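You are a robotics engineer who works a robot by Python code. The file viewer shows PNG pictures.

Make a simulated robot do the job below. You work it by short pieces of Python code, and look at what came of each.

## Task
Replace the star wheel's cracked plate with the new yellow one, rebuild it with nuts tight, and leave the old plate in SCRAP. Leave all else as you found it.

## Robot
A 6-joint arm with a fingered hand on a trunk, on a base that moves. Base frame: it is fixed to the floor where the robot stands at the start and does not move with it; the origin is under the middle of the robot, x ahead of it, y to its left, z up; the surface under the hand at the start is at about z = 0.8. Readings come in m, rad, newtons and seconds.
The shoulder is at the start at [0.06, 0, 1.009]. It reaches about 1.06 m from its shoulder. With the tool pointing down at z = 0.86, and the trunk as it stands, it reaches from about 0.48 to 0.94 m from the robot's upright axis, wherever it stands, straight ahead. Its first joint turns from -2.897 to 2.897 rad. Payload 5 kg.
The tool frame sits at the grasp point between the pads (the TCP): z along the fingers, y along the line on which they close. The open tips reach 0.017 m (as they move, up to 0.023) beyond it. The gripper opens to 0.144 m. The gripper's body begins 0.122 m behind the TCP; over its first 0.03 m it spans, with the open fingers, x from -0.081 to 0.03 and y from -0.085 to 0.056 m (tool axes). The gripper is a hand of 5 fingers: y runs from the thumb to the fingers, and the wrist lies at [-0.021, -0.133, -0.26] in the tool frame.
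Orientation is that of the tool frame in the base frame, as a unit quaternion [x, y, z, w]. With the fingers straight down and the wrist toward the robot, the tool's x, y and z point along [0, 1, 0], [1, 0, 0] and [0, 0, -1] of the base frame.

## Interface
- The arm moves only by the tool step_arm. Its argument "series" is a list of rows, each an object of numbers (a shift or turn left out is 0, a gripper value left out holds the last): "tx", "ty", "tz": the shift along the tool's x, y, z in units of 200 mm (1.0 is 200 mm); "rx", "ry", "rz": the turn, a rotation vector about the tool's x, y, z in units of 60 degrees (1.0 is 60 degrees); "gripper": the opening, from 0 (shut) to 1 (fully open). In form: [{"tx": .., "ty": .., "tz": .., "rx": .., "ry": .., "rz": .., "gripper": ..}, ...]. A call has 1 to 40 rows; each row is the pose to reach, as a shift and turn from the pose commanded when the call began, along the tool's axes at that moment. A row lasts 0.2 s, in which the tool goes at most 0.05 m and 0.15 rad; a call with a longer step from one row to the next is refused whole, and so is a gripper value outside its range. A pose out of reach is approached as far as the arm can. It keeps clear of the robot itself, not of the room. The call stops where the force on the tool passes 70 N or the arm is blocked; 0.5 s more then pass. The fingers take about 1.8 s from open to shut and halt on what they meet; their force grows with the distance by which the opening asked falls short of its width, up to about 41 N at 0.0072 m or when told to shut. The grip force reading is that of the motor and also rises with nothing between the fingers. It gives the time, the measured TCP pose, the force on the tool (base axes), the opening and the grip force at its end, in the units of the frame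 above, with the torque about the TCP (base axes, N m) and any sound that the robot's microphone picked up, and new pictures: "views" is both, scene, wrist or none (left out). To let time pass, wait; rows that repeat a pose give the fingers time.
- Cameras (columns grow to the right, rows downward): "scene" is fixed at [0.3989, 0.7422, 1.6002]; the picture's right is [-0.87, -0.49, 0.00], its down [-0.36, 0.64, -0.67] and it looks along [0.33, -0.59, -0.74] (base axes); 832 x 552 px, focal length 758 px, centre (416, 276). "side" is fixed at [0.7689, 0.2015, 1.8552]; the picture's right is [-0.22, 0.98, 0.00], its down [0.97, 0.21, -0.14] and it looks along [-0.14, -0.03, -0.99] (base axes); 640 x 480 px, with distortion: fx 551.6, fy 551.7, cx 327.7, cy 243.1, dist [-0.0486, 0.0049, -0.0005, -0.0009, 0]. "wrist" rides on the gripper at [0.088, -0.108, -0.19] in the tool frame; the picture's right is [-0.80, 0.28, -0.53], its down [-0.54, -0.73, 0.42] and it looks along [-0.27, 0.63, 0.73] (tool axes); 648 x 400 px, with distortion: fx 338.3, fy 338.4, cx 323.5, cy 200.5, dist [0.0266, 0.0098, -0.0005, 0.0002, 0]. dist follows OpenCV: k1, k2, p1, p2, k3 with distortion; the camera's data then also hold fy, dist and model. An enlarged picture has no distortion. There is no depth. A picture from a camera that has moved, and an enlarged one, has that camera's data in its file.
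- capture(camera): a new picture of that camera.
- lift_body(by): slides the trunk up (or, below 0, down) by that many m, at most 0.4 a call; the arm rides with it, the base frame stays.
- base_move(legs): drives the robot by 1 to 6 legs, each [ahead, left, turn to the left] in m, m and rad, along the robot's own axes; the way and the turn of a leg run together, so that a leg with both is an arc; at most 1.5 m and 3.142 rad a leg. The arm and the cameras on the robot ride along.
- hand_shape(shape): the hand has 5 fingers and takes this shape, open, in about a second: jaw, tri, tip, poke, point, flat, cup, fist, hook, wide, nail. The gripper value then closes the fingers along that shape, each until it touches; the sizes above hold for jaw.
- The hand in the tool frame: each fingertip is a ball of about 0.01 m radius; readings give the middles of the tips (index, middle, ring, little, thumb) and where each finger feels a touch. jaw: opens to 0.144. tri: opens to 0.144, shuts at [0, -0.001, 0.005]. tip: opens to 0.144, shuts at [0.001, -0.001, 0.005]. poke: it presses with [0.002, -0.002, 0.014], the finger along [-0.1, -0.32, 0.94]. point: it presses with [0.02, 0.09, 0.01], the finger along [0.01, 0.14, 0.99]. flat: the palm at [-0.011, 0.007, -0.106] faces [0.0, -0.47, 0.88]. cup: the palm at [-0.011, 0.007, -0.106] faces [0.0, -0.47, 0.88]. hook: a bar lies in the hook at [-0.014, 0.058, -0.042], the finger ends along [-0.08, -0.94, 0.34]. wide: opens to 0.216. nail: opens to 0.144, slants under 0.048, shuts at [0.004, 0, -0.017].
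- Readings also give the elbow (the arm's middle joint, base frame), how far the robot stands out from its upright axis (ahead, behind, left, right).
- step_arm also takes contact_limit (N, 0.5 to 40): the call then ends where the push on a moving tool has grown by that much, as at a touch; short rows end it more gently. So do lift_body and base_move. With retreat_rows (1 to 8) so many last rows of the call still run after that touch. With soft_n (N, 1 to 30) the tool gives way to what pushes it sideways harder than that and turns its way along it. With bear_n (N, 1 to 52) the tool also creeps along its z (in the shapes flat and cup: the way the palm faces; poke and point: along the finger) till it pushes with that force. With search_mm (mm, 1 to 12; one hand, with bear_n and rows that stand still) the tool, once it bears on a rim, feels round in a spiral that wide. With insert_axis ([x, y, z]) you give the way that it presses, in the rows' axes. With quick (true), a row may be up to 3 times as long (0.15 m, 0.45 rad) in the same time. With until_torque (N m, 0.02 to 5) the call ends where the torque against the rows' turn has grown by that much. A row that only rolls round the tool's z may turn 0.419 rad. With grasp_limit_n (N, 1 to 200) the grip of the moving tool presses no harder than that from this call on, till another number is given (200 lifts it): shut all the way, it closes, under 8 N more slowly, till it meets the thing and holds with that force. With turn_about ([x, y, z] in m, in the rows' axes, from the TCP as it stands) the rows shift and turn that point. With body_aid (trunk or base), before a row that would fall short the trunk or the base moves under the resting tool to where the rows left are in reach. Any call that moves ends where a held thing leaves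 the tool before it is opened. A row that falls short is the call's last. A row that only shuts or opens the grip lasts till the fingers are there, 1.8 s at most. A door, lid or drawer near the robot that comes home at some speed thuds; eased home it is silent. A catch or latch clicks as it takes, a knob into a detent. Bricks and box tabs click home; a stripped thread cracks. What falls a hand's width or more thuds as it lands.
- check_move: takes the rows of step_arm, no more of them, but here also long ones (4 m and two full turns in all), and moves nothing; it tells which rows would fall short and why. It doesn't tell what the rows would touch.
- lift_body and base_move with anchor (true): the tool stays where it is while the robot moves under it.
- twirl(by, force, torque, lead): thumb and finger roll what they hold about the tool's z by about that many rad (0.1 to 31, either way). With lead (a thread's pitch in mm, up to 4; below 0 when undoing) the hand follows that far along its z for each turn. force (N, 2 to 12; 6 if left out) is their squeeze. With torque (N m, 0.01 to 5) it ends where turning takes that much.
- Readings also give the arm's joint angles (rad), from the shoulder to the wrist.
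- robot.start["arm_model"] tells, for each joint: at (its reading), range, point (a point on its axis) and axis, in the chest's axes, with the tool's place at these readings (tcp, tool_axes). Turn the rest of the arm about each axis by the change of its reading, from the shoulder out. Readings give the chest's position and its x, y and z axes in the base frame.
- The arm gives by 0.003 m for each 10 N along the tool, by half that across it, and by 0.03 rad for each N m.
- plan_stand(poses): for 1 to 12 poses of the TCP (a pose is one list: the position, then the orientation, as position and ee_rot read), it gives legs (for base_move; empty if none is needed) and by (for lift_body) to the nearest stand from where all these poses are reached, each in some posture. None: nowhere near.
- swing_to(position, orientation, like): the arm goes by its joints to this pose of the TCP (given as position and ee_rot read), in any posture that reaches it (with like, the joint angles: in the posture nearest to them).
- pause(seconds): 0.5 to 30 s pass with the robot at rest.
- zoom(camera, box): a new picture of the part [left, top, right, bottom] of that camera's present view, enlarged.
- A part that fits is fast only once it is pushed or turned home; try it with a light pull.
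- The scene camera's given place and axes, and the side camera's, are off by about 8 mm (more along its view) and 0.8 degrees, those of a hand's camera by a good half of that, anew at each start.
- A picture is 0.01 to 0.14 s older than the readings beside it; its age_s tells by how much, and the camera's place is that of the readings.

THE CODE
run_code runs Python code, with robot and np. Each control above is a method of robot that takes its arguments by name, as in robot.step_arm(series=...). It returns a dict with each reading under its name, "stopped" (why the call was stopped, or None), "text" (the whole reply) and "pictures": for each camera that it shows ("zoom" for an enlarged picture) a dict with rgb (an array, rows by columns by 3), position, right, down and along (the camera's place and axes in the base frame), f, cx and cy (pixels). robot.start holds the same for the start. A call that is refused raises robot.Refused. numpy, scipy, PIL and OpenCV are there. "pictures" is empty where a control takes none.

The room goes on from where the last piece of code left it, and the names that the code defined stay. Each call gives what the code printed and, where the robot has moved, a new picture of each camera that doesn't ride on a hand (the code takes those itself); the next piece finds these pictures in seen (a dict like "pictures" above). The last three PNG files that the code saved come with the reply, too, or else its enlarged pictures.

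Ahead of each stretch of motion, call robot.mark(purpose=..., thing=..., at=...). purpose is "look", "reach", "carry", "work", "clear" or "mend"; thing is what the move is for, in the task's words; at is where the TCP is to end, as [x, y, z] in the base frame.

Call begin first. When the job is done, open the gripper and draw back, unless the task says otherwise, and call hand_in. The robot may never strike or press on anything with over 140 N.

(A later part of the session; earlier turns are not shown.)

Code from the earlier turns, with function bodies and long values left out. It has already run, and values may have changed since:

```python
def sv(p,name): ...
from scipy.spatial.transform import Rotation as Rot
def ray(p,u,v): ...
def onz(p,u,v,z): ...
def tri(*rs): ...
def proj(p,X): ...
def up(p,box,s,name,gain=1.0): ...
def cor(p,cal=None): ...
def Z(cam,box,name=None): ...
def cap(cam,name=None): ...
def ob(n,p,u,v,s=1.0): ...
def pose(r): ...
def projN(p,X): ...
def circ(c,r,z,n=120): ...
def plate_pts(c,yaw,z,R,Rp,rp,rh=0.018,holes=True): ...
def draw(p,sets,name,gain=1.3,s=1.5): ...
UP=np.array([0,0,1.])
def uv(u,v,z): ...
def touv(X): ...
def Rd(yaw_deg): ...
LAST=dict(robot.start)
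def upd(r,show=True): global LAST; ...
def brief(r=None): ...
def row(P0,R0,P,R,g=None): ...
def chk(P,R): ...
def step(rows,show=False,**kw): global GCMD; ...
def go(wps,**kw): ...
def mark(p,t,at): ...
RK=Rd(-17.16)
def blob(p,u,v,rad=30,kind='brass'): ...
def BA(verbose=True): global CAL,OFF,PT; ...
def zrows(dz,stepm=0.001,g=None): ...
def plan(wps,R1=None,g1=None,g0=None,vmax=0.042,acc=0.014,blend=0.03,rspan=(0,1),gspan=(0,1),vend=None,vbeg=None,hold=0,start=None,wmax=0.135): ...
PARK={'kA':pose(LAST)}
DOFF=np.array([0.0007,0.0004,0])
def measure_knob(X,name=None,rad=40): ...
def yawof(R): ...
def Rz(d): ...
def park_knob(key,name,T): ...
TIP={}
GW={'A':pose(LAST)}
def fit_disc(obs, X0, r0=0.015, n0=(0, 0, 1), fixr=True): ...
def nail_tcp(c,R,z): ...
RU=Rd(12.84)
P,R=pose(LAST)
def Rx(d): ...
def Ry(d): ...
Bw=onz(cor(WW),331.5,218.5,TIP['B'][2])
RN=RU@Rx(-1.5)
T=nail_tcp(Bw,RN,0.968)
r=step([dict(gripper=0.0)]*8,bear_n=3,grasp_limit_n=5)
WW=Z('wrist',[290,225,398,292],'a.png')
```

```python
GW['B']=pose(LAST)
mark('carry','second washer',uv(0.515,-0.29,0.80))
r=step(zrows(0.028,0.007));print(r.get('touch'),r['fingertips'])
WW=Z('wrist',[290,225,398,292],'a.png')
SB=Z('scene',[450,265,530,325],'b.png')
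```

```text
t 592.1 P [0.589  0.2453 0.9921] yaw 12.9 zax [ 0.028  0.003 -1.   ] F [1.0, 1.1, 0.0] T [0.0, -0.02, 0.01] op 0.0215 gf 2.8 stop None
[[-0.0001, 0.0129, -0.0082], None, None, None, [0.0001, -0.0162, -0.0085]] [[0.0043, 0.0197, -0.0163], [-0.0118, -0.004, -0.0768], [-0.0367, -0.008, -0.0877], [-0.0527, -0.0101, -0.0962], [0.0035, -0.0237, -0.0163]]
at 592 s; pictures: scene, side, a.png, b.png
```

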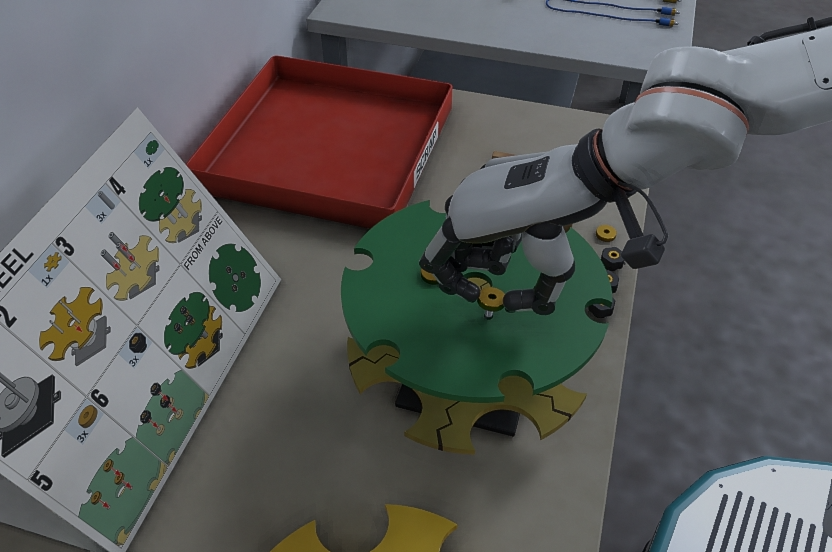

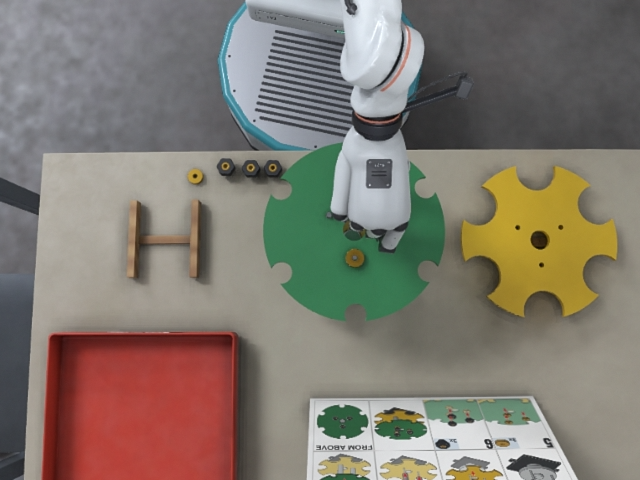

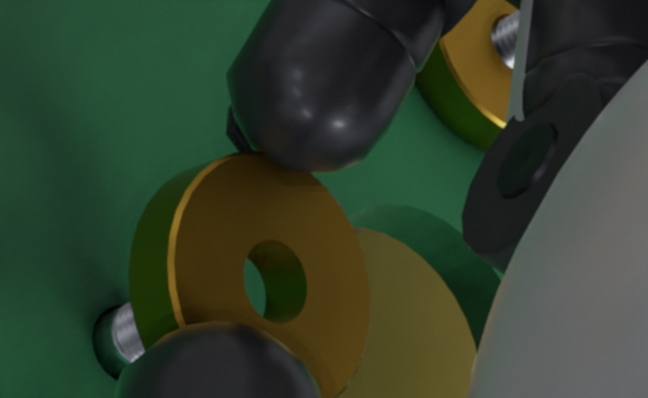

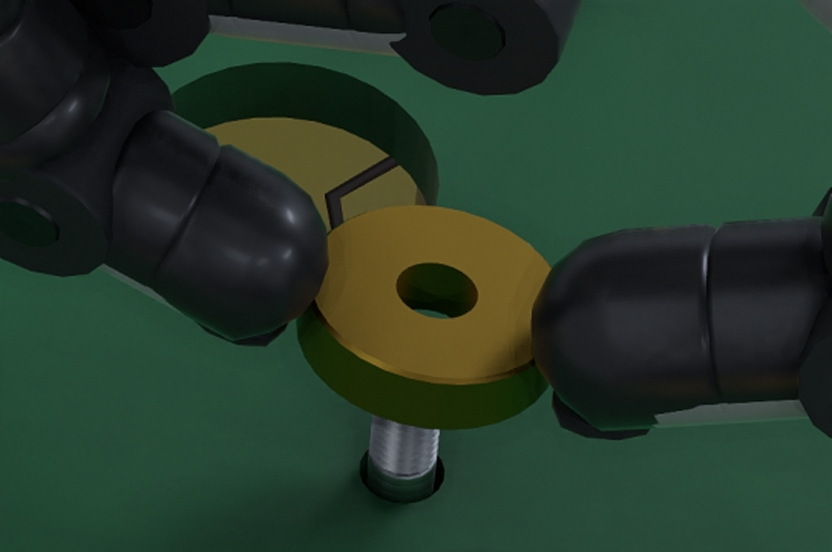

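```python
c,n,e=fit_disc([(SB,[(330,235),(370,211),(420,205),(480,219),(530,246),(320,312),(360,360),(420,382),(470,383),(520,369)],0.0148),(SB,[(396,286),(432,263),(478,295),(444,318)],0.0046),(WW,[(167,255),(183,190),(235,153),(330,190),(365,255),(368,310),(348,380),(175,320)],0.0148),(WW,[(244,277),(268,240),(307,288),(282,323)],0.0046)],np.array([0.589,0.245,1.0]))
P,R=pose(LAST);print(c,n,e,R.T@(c-P),R.T@n)
def park_washer(key,name,T):
    P,R=pose(LAST)
    r=go([np.r_[P[:2],1.02],T+UP*1.01,T+UP*0.806],R1=Rz(-17.16-yawof(R))@R,blend=[0.02,0.08],vmax=0.034,acc=0.008,vend=(0.01,0.008),rspan=(0.1,0.8));print(r.get('touch'))
    assert not r['stopped']
    r=step(zrows(-0.014,0.001),contact_limit=2);print(r.get('touch'))
    PARK[key]=pose(LAST)
    mark('clear',name,pose(LAST)[0]+UP*0.03)
    step([dict(gripper=0.042/0.144)])
park_washer('wB','second washer',uv(0.515,-0.29,0))
WW=Z('wrist',[220,180,420,350],'a.png')
```

```text
[0.58599074 0.24291068 1.00525056] [-0.05642061 -0.14706365  0.98751658] 0.4163393553367374 [-0.00169838 -0.00309623 -0.01323747] [-0.13388002 -0.06007628 -0.9891749 ]
t 597.9 P [ 0.5675 -0.1679  0.8017] yaw -17.2 zax [ 0.022 -0.003 -1.   ] F [0.3, -0.6, -0.1] T [-0.04, 0.01, -0.01] op 0.0198 gf 3.2 stop None
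[[0.0005, 0.0129, -0.0076], None, None, None, [0.0022, -0.0162, -0.0072]]
t 599.5 P [ 0.5673 -0.1686  0.7996] yaw -17.2 zax [ 0.022 -0.003 -1.   ] F [1.1, -0.4, 1.8] T [-0.01, 0.03, -0.02] op 0.02 gf 3.2 stop stopped in row 5: the force on the tool changed by as much as was asked; the commanded pose now lies on the row's line, as far along as the tool got
[[-0.0004, 0.0142, -0.0067], None, None, None, [0.0021, -0.016, -0.0068]]
t 601.2 P [ 0.5674 -0.1685  0.7992] yaw -17.2 zax [ 0.022 -0.003 -1.   ] F [-0.1, -0.3, 0.4] T [-0.04, 0.04, 0.0] op 0.0414 gf 0.0 stop None
at 601 s; pictures: scene, side, a.png
```

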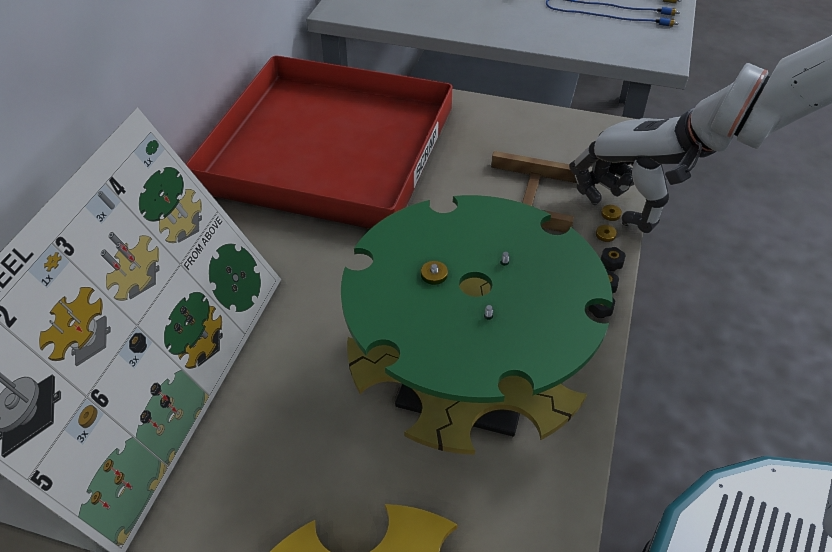

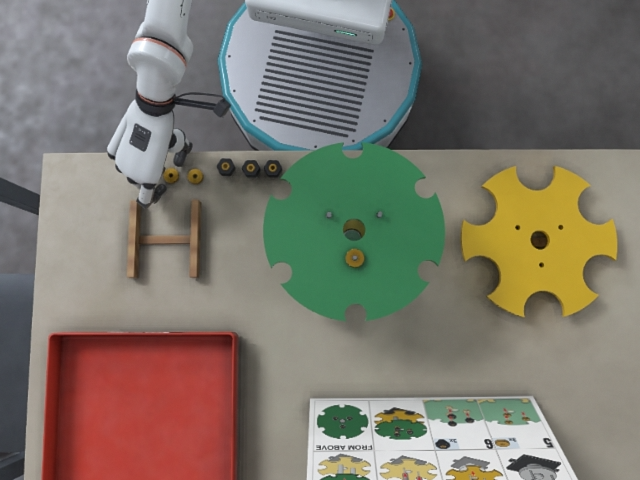

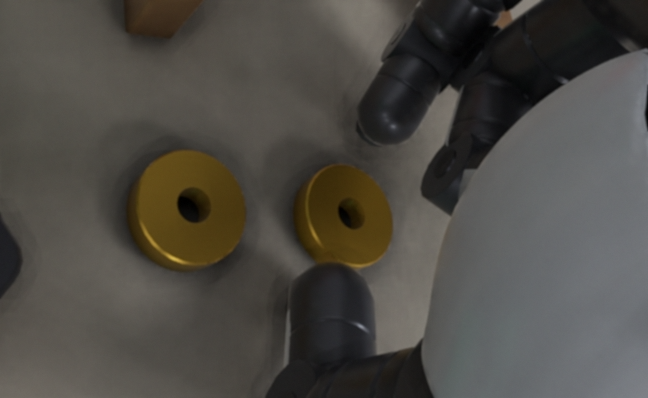

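```python
def nail_tcp(c,R,z): 
    X=np.array(c,float)-R@np.array([0.0008,-0.0015,0]);X[2]=z;return X
P,R=pose(LAST)
T=nail_tcp(TIP['C']+DOFF,RN,0.985)
mark('reach','third washer',np.r_[T[:2],0.965])
r=go([np.r_[P[:2],1.02],np.r_[T[:2],1.02],T],R1=RN,blend=[0.07,0.025],vbeg=(0.012,0.012),rspan=(0.15,0.9))
WW=Z('wrist',[220,180,420,350],'a.png')
print(proj(cor(WW),TIP['C']),r['fingertips'])
```

```text
t 606.3 P [0.6666 0.2207 0.9849] yaw 12.9 zax [ 0.03  -0.001 -1.   ] F [0.7, 0.3, -0.4] T [0.0, 0.01, 0.01] op 0.0414 gf 0.1 stop None
[335.45455456 219.44603986] [[0.0021, 0.0305, -0.0163], [-0.0121, -0.0059, -0.0673], [-0.035, -0.0094, -0.0785], [-0.0522, -0.0121, -0.0884], [0.0025, -0.0337, -0.0172]]
at 606 s; pictures: scene, side, a.png
```

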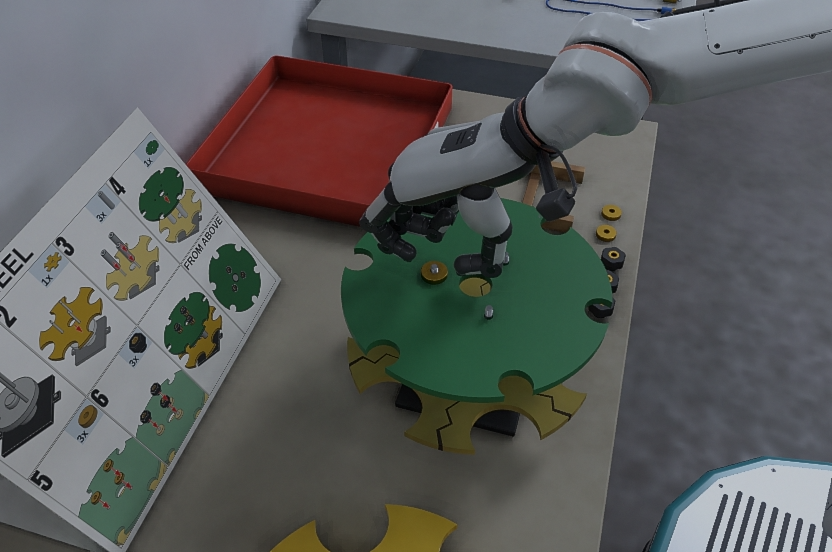

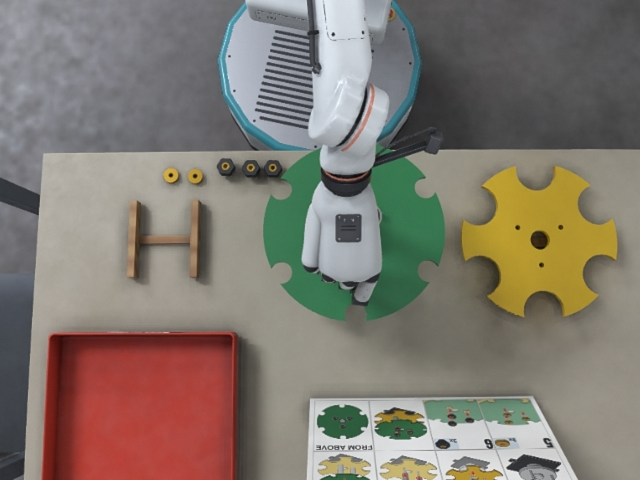

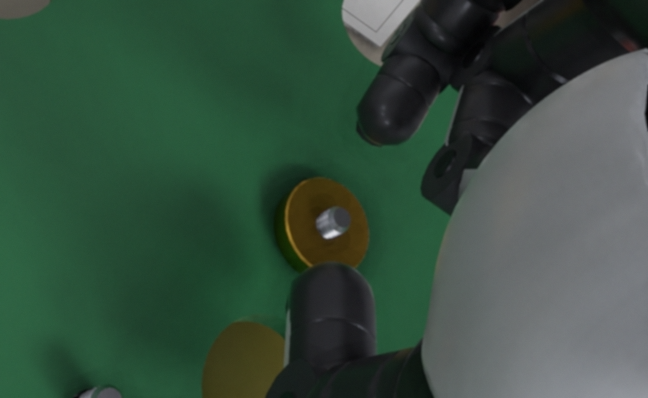

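```python
Cw=onz(cor(WW),340.5,217.5,TIP['C'][2]);print(Cw)
RN3=Rd(-6)@Rx(-1.5)
T=nail_tcp(Cw,RN3,0.9675)
r=go([T],R1=RN3,vmax=0.006,acc=0.004,rspan=(0,0.75))
r=step([dict()]*5,bear_n=3);print(r.get('touch'),r.get('mean force'))
r=step([dict(gripper=0.0)]*8,bear_n=3,grasp_limit_n=5);print(r.get('touch'),r['fingertips'])
assert r['grip_force']>3
GW['C']=pose(LAST)
mark('carry','third washer',uv(0.515,-0.385,0.80))
r=step(zrows(0.028,0.007));print(r.get('touch'),r['fingertips'])
WW=Z('wrist',[290,225,398,292],'a.png')
SB=Z('scene',[395,222,475,282],'b.png')
```

```text
[0.66849541 0.21775313 0.98717724]
t 607.8 P [0.6727 0.2158 0.9662] yaw -6.1 zax [ 0.028 -0.001 -1.   ] F [0.5, -0.2, 0.1] T [0.0, 0.01, -0.01] op 0.0414 gf 0.2 stop None
t 609.0 P [0.6695 0.2168 0.9646] yaw -6.0 zax [ 0.024 -0.003 -1.   ] F [-1.4, 1.1, 3.5] T [0.01, 0.07, -0.04] op 0.042 gf 0.0 stop None
[[0.0071, 0.0255, -0.0055], None, None, None, [0.0013, -0.0299, -0.0068]] [-0.6, 0.28, 1.87]
t 611.1 P [0.6699 0.2168 0.9645] yaw -6.2 zax [ 0.027 -0.003 -1.   ] F [1.1, -0.7, 2.2] T [0.01, 0.05, -0.04] op 0.0211 gf 5.4 stop None
[[0.0037, 0.0107, -0.0132], None, None, None, [0.0036, -0.0168, -0.0149]] [[0.0036, 0.0178, -0.0159], [-0.0123, -0.0062, -0.0721], [-0.0352, -0.0099, -0.0821], [-0.0505, -0.0113, -0.0911], [0.0026, -0.0258, -0.018]]
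t 612.3 P [0.6702 0.2166 0.991 ] yaw -6.0 zax [ 0.027 -0.003 -1.   ] F [1.2, -0.4, -0.5] T [0.02, -0.04, -0.01] op 0.0177 gf 5.0 stop None
[[0.0, 0.0101, -0.0058], None, None, None, [-0.0011, -0.0176, -0.0061]] [[0.0053, 0.017, -0.0158], [-0.0114, -0.004, -0.0815], [-0.0361, -0.0077, -0.0914], [-0.052, -0.0084, -0.0983], [0.0027, -0.0253, -0.0167]]
at 612 s; pictures: scene, side, a.png, b.png
```

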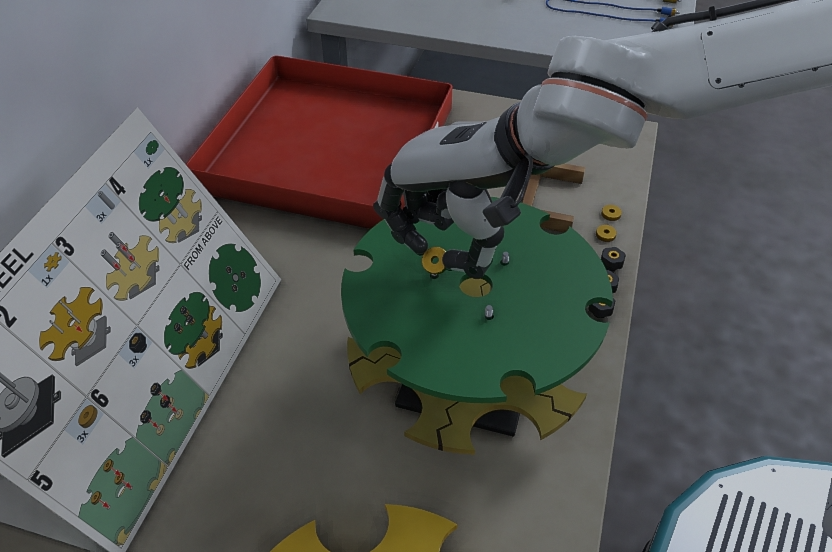

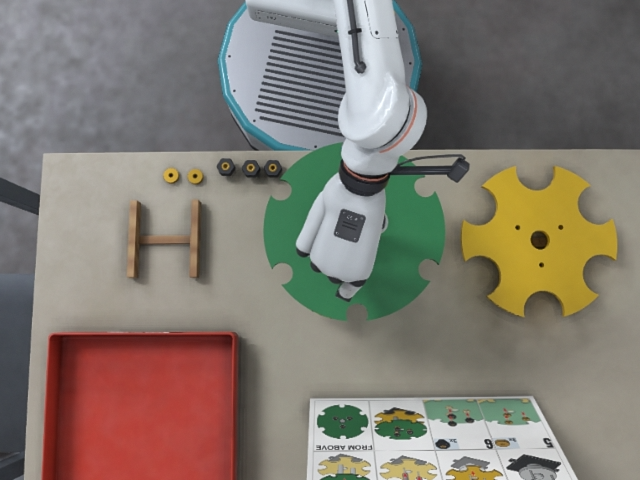

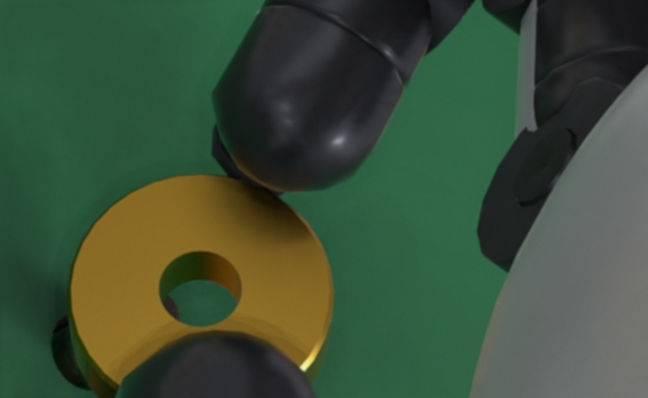

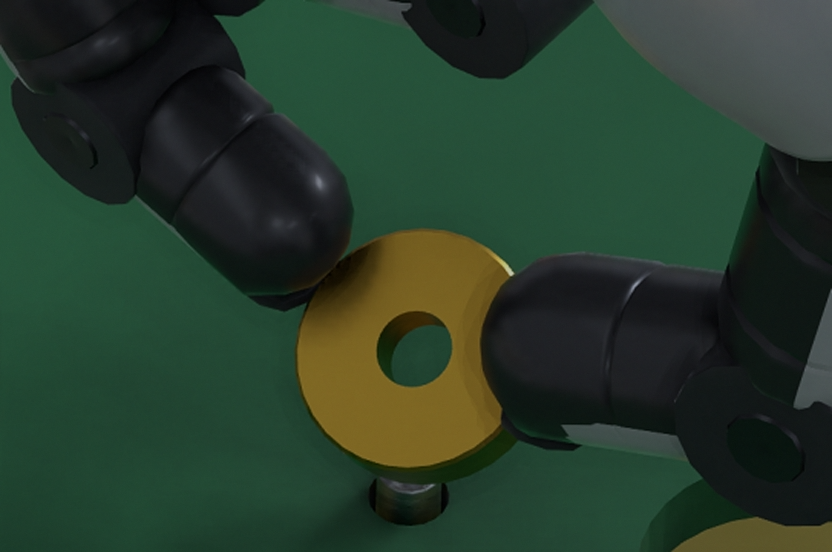

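```python
P,R=pose(LAST);T=uv(0.515,-0.385,0)
r=go([np.r_[P[:2],1.02],T+UP*1.01,T+UP*0.819],R1=RK@Rx(-1.5),blend=[0.02,0.08],vmax=0.034,acc=0.008,vend=(0.01,0.008),rspan=(0.1,0.8));print(r.get('touch'))
assert not r['stopped']
r=step(zrows(0.797-pose(LAST)[0][2],0.0012),contact_limit=2);print(r.get('touch'))
PARK['wC']=pose(LAST)
mark('clear','third washer',pose(LAST)[0]+UP*0.03)
r=step([dict(gripper=0.042/0.144)])
WW=Z('wrist',[220,180,420,350],'a.png')
DG=Z('side',[250,130,460,330],'b.png')
```

```text
t 613.9 P [0.663  0.1658 1.0187] yaw -6.0 zax [ 0.025 -0.004 -1.   ] F [-0.1, -0.1, -0.3] T [0.03, -0.03, 0.01] op 0.0041 gf 0.0 stop stopped in row 6: the held thing left the tool; the commanded pose is now the measured one
None
Traceback (most recent call last):
  File "code43", line 4, in <module>
    assert not r['stopped']
           ^^^^^^^^^^^^^^^^
AssertionError
at 614 s; pictures: scene, side
```

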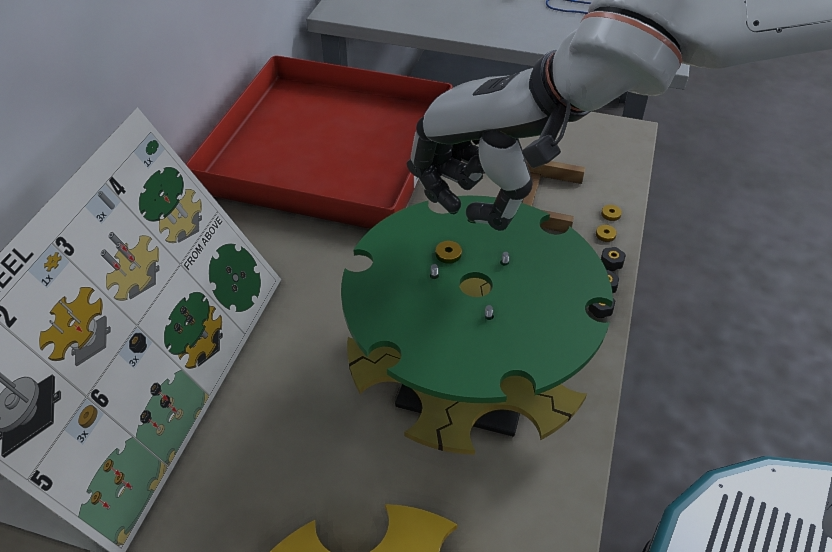

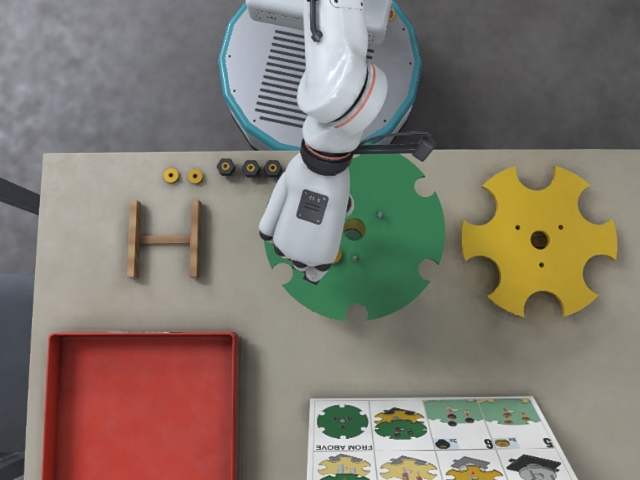

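```python
SB=Z('scene',[410,222,490,282],'b.png')
c,e=blob(SB,*proj(cor(SB),np.array([0.666,0.188,0.9798])),170);print(c,e)
im=np.asarray(SB['rgb']).astype(int)
Wc=onz(cor(SB),c[0],c[1],0.978);print(Wc)
def nail_tcp(c,R,z): 
    X=np.array(c,float)-R@np.array([-0.0008,-0.002,0]);X[2]=z;return X
T=nail_tcp(Wc+DOFF,RN3,0.982)
mark('mend','third washer',np.r_[T[:2],0.964])
r=go([np.r_[T[:2],1.005],T],R1=RN3,blend=0.012,vmax=0.008,acc=0.004,g1=0.042/0.144,g0=0.042/0.144,hold=1)
WW=Z('wrist',[270,225,378,292],'a.png');print(proj(cor(WW),np.r_[Wc[:2],0.9785]),r['fingertips'])
```

```text
[403.36941528 258.47137451] [169.4 237.5]
[0.66875288 0.18046437 0.978     ]
t 616.2 P [0.6709 0.1803 0.9818] yaw -6.2 zax [ 0.025 -0.001 -1.   ] F [0.7, 0.2, 0.1] T [0.03, 0.0, 0.04] op 0.0397 gf 0.1 stop None
[287.30474422 314.72882757] [[0.0022, 0.0305, -0.0165], [-0.0136, -0.0055, -0.0667], [-0.0359, -0.0103, -0.0793], [-0.0503, -0.0129, -0.0876], [0.0021, -0.0331, -0.0177]]
at 616 s; pictures: scene, side, b.png, a.png
```

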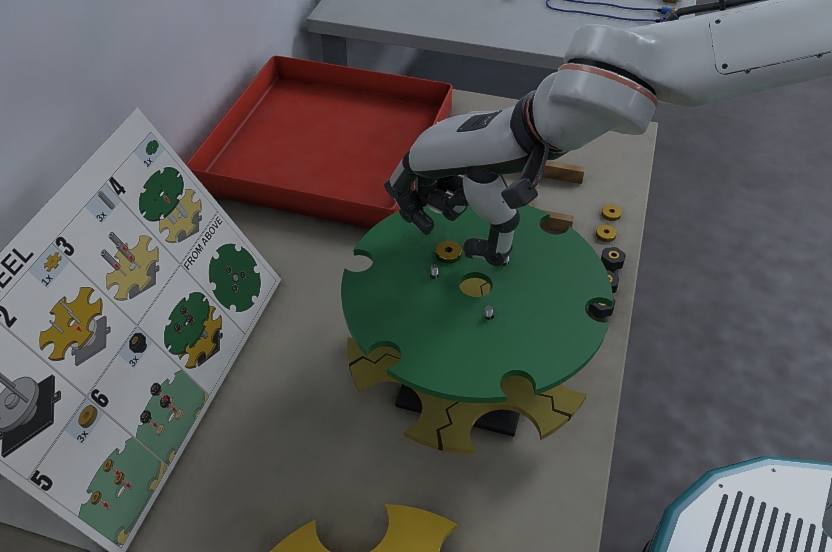

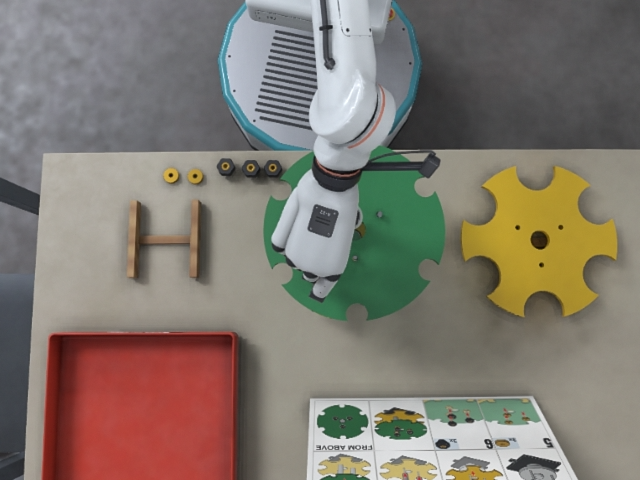

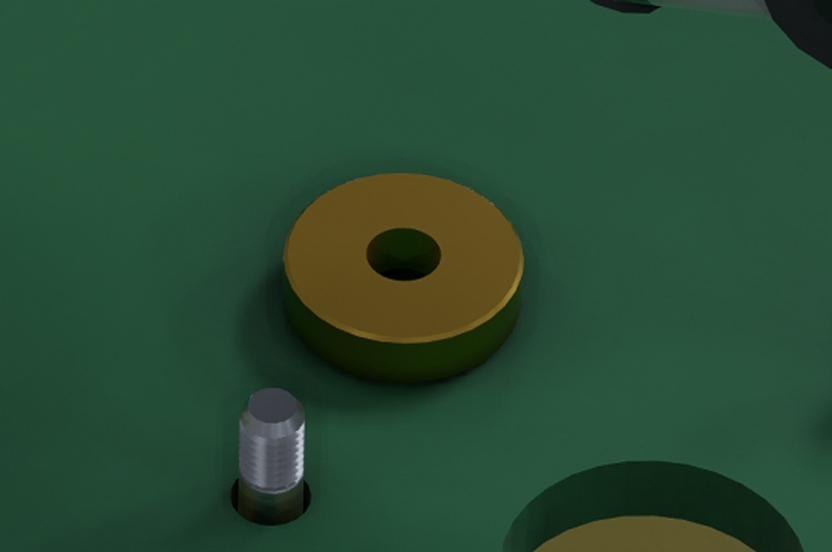

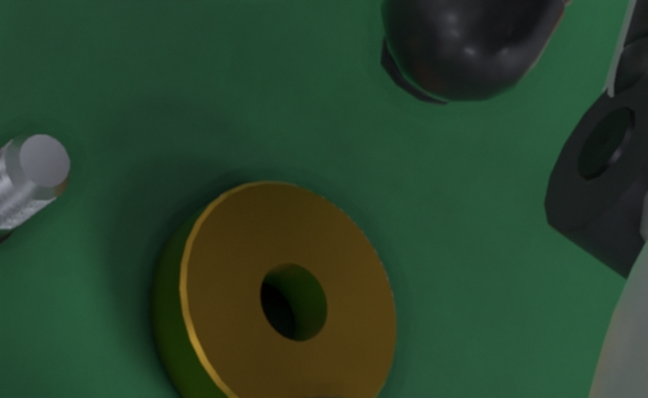

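```python
def tool(X):
    P,R=pose(LAST);return (R.T@(np.array(X)-P)).round(4)
Wc=onz(cor(WW),293.5,302,0.9785);print(Wc,tool(Wc))
T=nail_tcp(Wc,RN3,0.9665)
r=go([T],vmax=0.008,acc=0.004)
r=step([dict()]*5,bear_n=3);print(r.get('touch'),r.get('mean force'))
r=step([dict(gripper=0.0)]*8,bear_n=3,grasp_limit_n=5);print(r.get('touch'),r['fingertips'])
WW=Z('wrist',[290,225,398,292],'a.png')
SB=Z('scene',[410,222,490,282],'b.png')
```

```text
[0.67062286 0.18001755 0.9785    ] [-0.0003 -0.0003  0.0033]
t 617.2 P [0.6726 0.1813 0.968 ] yaw -6.0 zax [ 0.025 -0.001 -1.   ] F [0.9, -0.3, -0.2] T [-0.02, -0.02, -0.05] op 0.0397 gf 0.1 stop None
t 618.7 P [0.6728 0.181  0.9636] yaw -6.0 zax [ 0.025 -0.001 -1.   ] F [-1.3, 0.0, 5.1] T [0.01, 0.11, 0.03] op 0.0415 gf 0.1 stop None
[[0.0072, 0.0259, -0.0048], None, None, None, [0.0, -0.0298, -0.0075]] [-0.26, -0.1, 1.67]
t 620.8 P [0.6723 0.1819 0.9637] yaw -6.0 zax [ 0.027 -0.003 -1.   ] F [0.6, -0.1, 3.2] T [-0.02, -0.04, 0.02] op 0.0236 gf 4.7 stop None
[[0.0026, 0.0131, -0.0108], None, None, None, [0.004, -0.0173, -0.0137]] [[0.0035, 0.0203, -0.0169], [-0.0127, -0.005, -0.0786], [-0.035, -0.0084, -0.0892], [-0.0503, -0.0113, -0.0967], [0.003, -0.024, -0.0182]]
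at 621 s; pictures: scene, side, a.png, b.png
```

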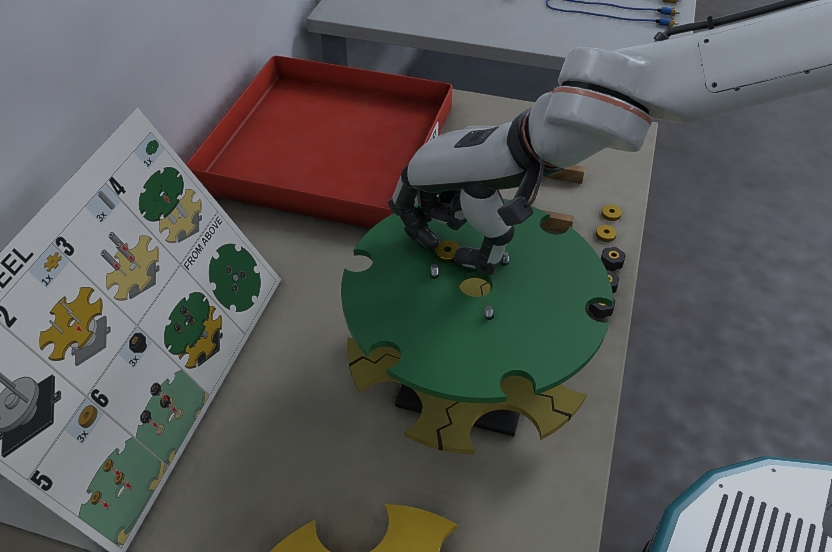

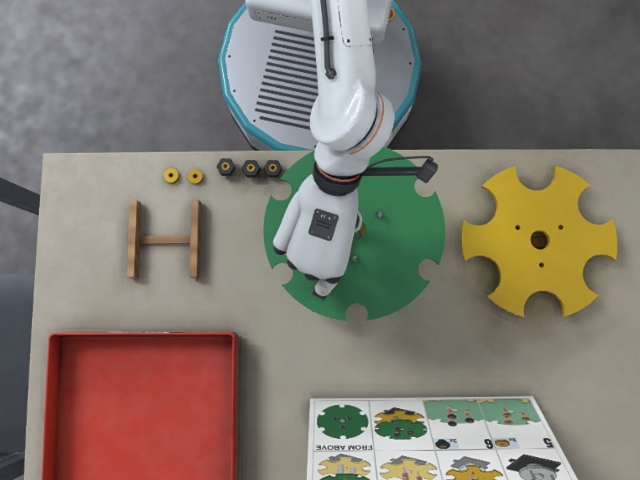

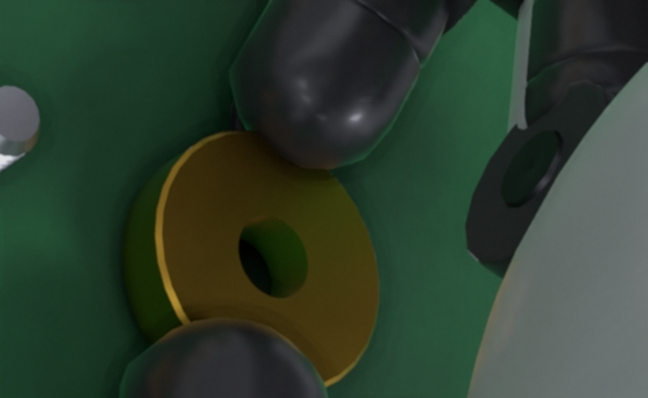

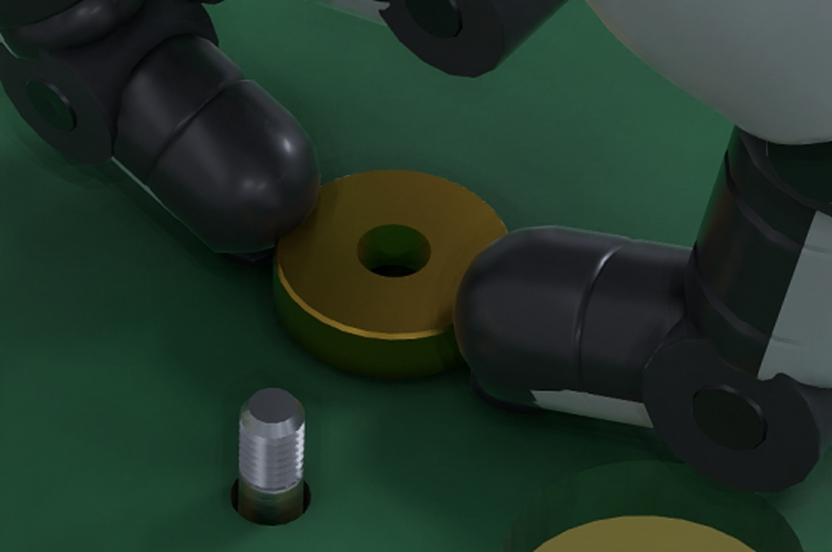

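```python
mark('carry','third washer',uv(0.515,-0.385,0.80))
r=step(zrows(0.012,0.003));print(r.get('touch'),r['fingertips'])
WW=Z('wrist',[290,225,398,292],'a.png')
SB=Z('scene',[410,215,490,275],'b.png')
```

```text
t 622.1 P [0.673  0.1815 0.9748] yaw -6.0 zax [ 0.027 -0.003 -1.   ] F [-0.9, -0.3, 0.2] T [0.04, -0.01, -0.01] op 0.0209 gf 3.3 stop None
[[-0.0022, 0.0125, -0.0081], None, None, None, [-0.002, -0.0147, -0.0065]] [[0.0039, 0.0193, -0.0159], [-0.0119, -0.0036, -0.0796], [-0.0351, -0.0083, -0.0897], [-0.0528, -0.0094, -0.098], [0.003, -0.024, -0.0182]]
at 622 s; pictures: scene, side, a.png, b.png
```

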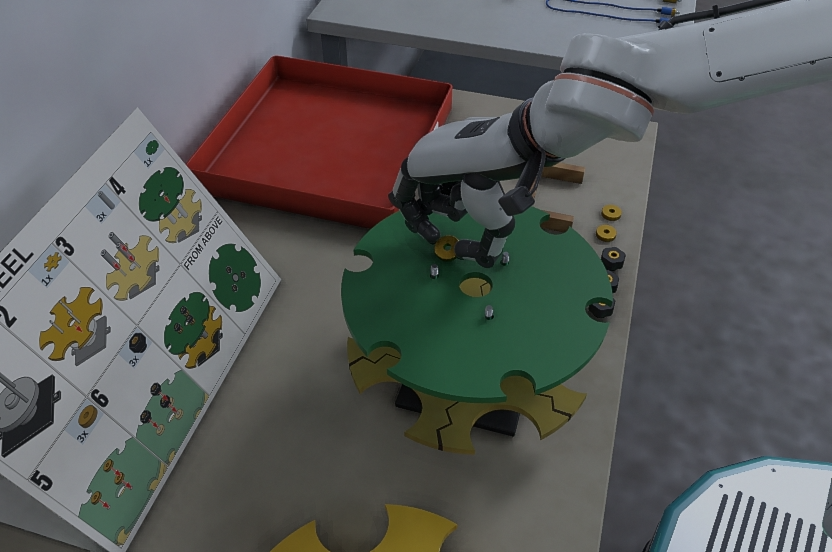

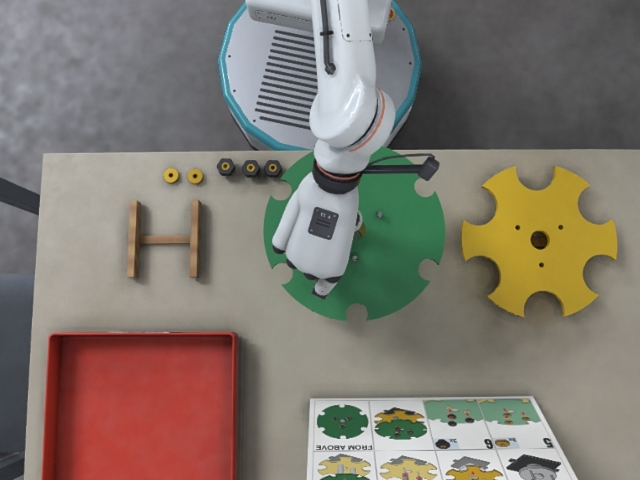

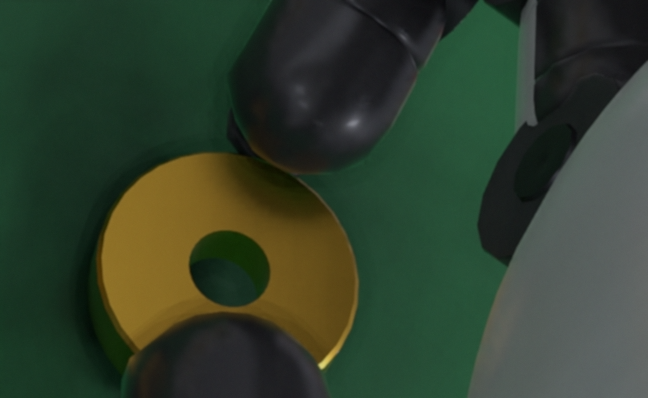

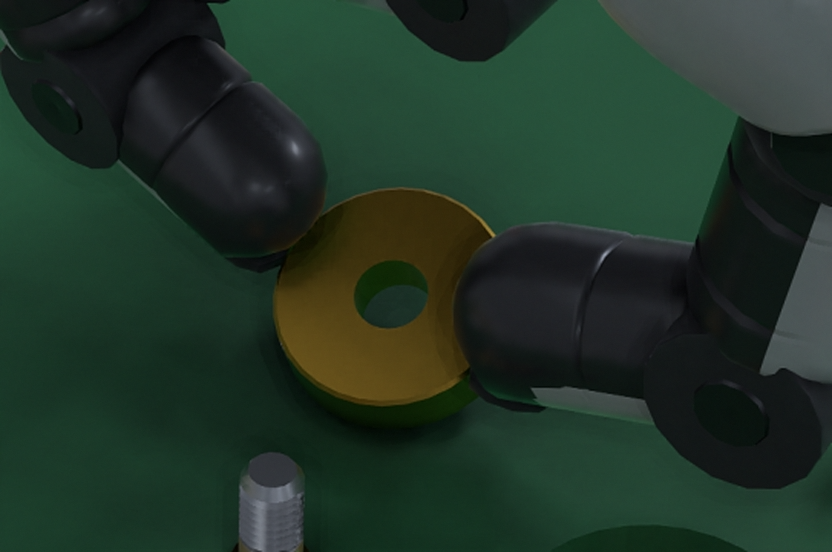

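```python
P,R=pose(LAST)
c,n,e=fit_disc([(WW,[(101,250),(122,195),(165,161),(215,153),(270,166),(322,203),(353,260),(354,310),(325,365),(110,310),(130,347)],0.0146),(WW,[(189,265),(226,230),(270,272),(233,306)],0.0046),(SB,[(275,300),(290,255),(345,200),(400,188),(455,201),(490,232),(295,362),(340,396),(385,404),(440,391)],0.0146),(SB,[(354,296),(393,260),(428,291),(389,328)],0.0046)],np.array([0.671,0.181,0.985]))
print(tool(c),(R.T@n).round(3),e)
for t in (LAST['touch'][0],LAST['touch'][4]):
    d=P+R@np.array(t)-c;print('depth',-(d@n),'rad',np.linalg.norm(d-(d@n)*n))
c,n,e=fit_disc([(WW,[(101,250),(122,195),(165,161),(215,153),(270,166),(322,203),(353,260),(354,310),(325,365),(110,310),(130,347)],0.0146),(WW,[(189,265),(226,230),(270,272),(233,306)],0.0046)],np.array([0.671,0.181,0.985]))
print(tool(c),(R.T@n).round(3),e)
```

```text
[-0.0004 -0.0024 -0.0086] [ 0.383 -0.064 -0.922] 0.2798308507186042
depth 0.0020908387916188076 rad 0.014878078427584871
depth 0.0017445486224421539 rad 0.012449533828567099
[ 0.0014 -0.0044 -0.0127] [ 0.356  0.016 -0.934] 0.11136033807966372
at 622 s; pictures: none, as the robot has not moved
```

```python
WWa=WW
r=upd(robot.pause(seconds=1.5),False);brief();print(r.get('touch'))
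WW=Z('wrist',[290,225,398,292],'a.png')
```

```text
t 623.6 P [0.673  0.1815 0.9747] yaw -6.2 zax [ 0.027 -0.003 -1.   ] F [-0.2, -0.9, -0.5] T [-0.01, 0.0, 0.04] op 0.0201 gf 3.2 stop None
[[-0.0003, 0.0119, -0.0071], None, None, None, [-0.0013, -0.0159, -0.007]]
at 624 s; pictures: scene, side, a.png
```

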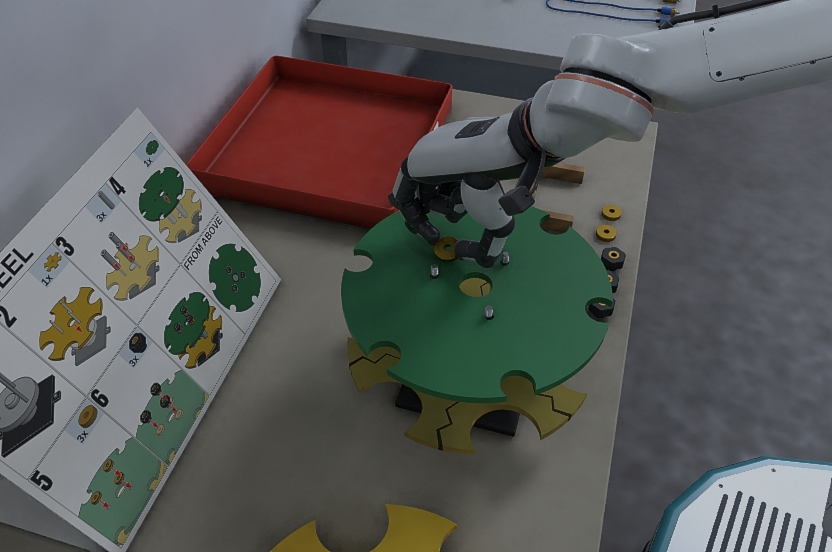

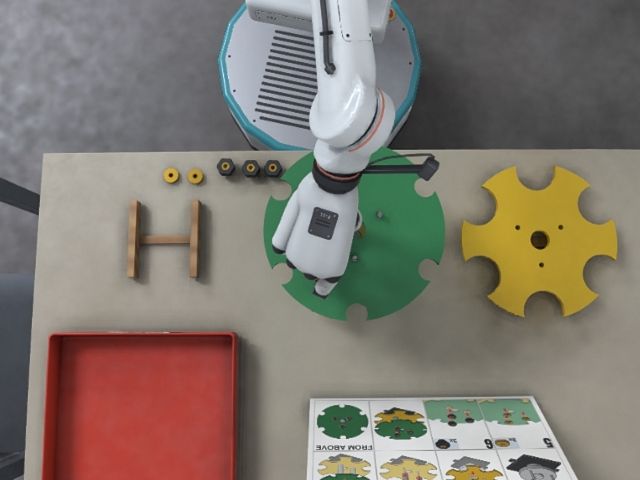

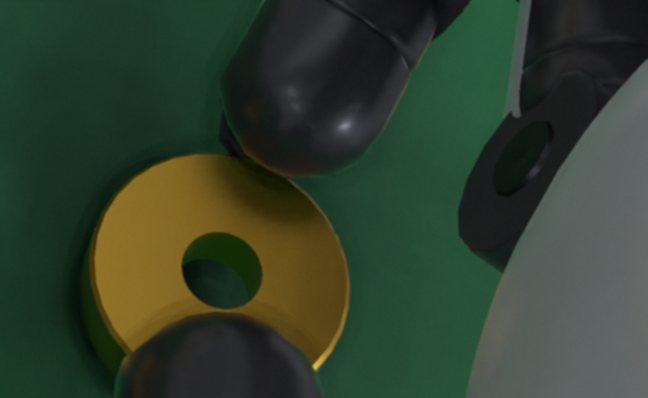

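```python
P,R=pose(LAST);T=uv(0.515,-0.385,0)
r=go([np.r_[P[:2],1.015],T+UP*1.0,T+UP*0.816],R1=RK@Rx(-1.5),blend=[0.018,0.12],vmax=0.04,acc=0.009,vend=(0.008,0.008),rspan=(0.1,0.8));print(r.get('touch'))
assert not r['stopped']
r=step(zrows(0.795-pose(LAST)[0][2],0.0015),contact_limit=2);print(r.get('touch'))
PARK['wC']=pose(LAST)
mark('clear','third washer',pose(LAST)[0]+UP*0.03)
r=step([dict(gripper=0.042/0.144)])
WW=Z('wrist',[220,180,420,350],'a.png')
DG=Z('side',[250,130,460,330],'b.png')
```

```text
t 624.7 P [0.6721 0.1766 1.0039] yaw -6.2 zax [ 0.025 -0.004 -1.   ] F [-0.1, 0.3, -0.4] T [-0.03, 0.01, 0.0] op 0.0071 gf 0.1 stop stopped in row 4: the held thing left the tool; the commanded pose is now the measured one
None
Traceback (most recent call last):
  File "code49", line 4, in <module>
    assert not r['stopped']
           ^^^^^^^^^^^^^^^^
AssertionError
at 625 s; pictures: scene, side
```

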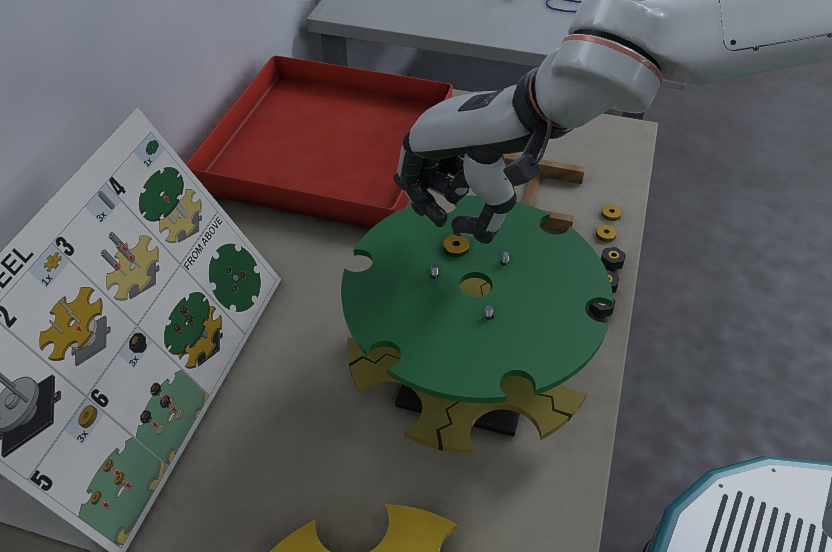

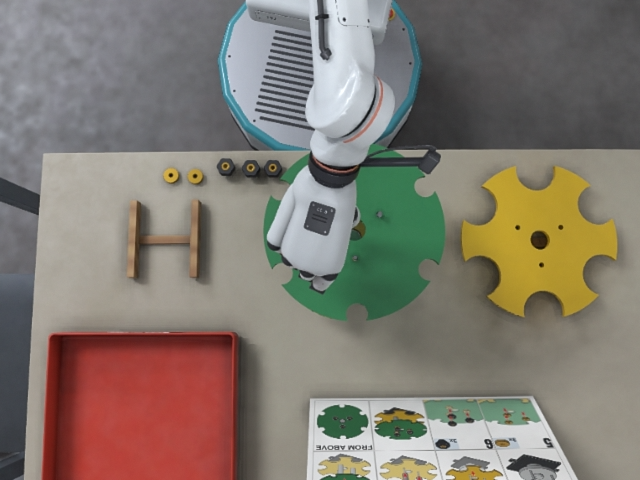

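```python
def ray_tool(p,u,v,zt):
    P,R=pose(LAST);o,d=ray(cor(p),u,v);o=R.T@(o-P);d=R.T@d
    return o+d*(zt-o[2])/d[2]
WW=Z('wrist',[290,225,398,292],'a.png')
print('good grip',ray_tool(WW,291.5,272,-0.015),'bad grip',ray_tool(WW,273,257,-0.0148))
SB=Z('scene',[400,185,520,265],'b.png')
SB2=Z('scene',[416,215,496,275])
c,e=blob(SB2,*proj(cor(SB2),np.array([0.665,0.162,0.9798])),190);Wc=onz(cor(SB2),c[0],c[1]-4,0.9798);print(c,e,Wc,touv(Wc))
DB=Z('side',[280,230,386,310],'c.png')
```

```text
good grip [-0.00433496  0.00162954 -0.015     ] bad grip [-0.00166918  0.00213563 -0.0148    ]
[417.14071655 267.48223877] [163.2 237.4] [0.66531452 0.16853187 0.9798    ] [0.6861 0.0165 0.9798]
at 625 s; pictures: a.png, b.png, c.png
```

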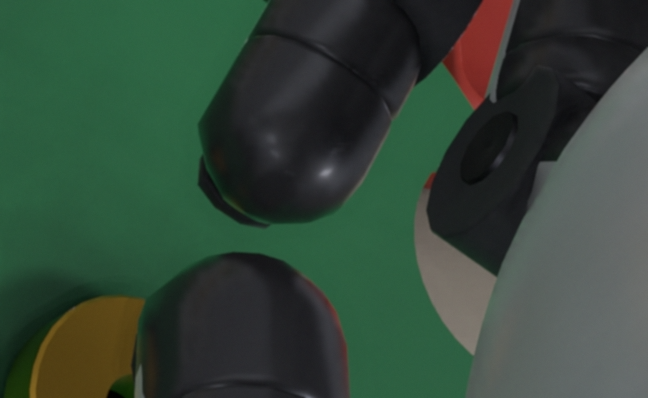

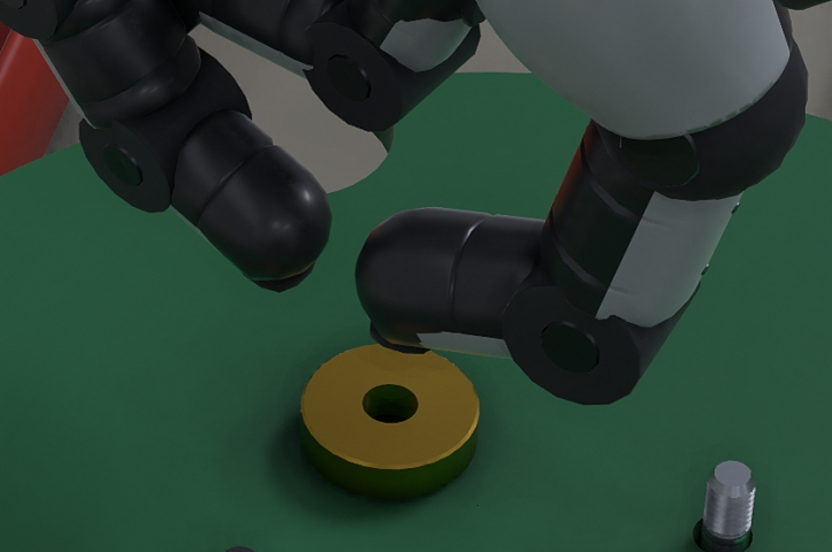

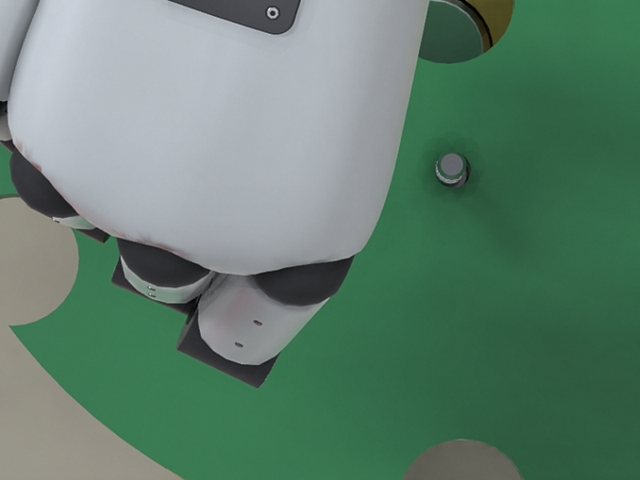

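```python
RN4=Rd(-35)@Rx(-1.5)
def nail_tcp(c,R,z): 
    X=np.array(c,float)-R@np.array([-0.0035,-0.002,0]);X[2]=z;return X
T=nail_tcp(Wc+[0.0015,0,0],RN4,0.976)
mark('mend','third washer',np.r_[T[:2],0.964])
r=go([np.r_[T[:2],0.998],T],R1=RN4,blend=0.008,vmax=0.006,acc=0.004,g1=0.042/0.144,g0=0.042/0.144,hold=2,rspan=(0,0.55))
WW=Z('wrist',[290,225,398,292],'a.png');print(proj(cor(WW),np.r_[Wc[:2],0.9785]),r['fingertips'])
P,R=pose(LAST);print(R.T@(WW['position']-P),WW['f'],WW['cx'],WW['cy'])
```

```text
t 627.0 P [0.6708 0.1705 0.9772] yaw -34.6 zax [ 0.023 -0.01  -1.   ] F [0.0, -0.1, -0.3] T [-0.05, 0.02, -0.04] op 0.0383 gf 0.1 stop None
[233.99127824 327.30369799] [[0.003, 0.0301, -0.0165], [-0.012, -0.006, -0.067], [-0.0357, -0.0093, -0.078], [-0.0513, -0.012, -0.0869], [0.0017, -0.0318, -0.0167]]
[ 0.087898   -0.10837946 -0.18926046] 2013.7 202.2 -145.9
at 627 s; pictures: scene, side, a.png
```

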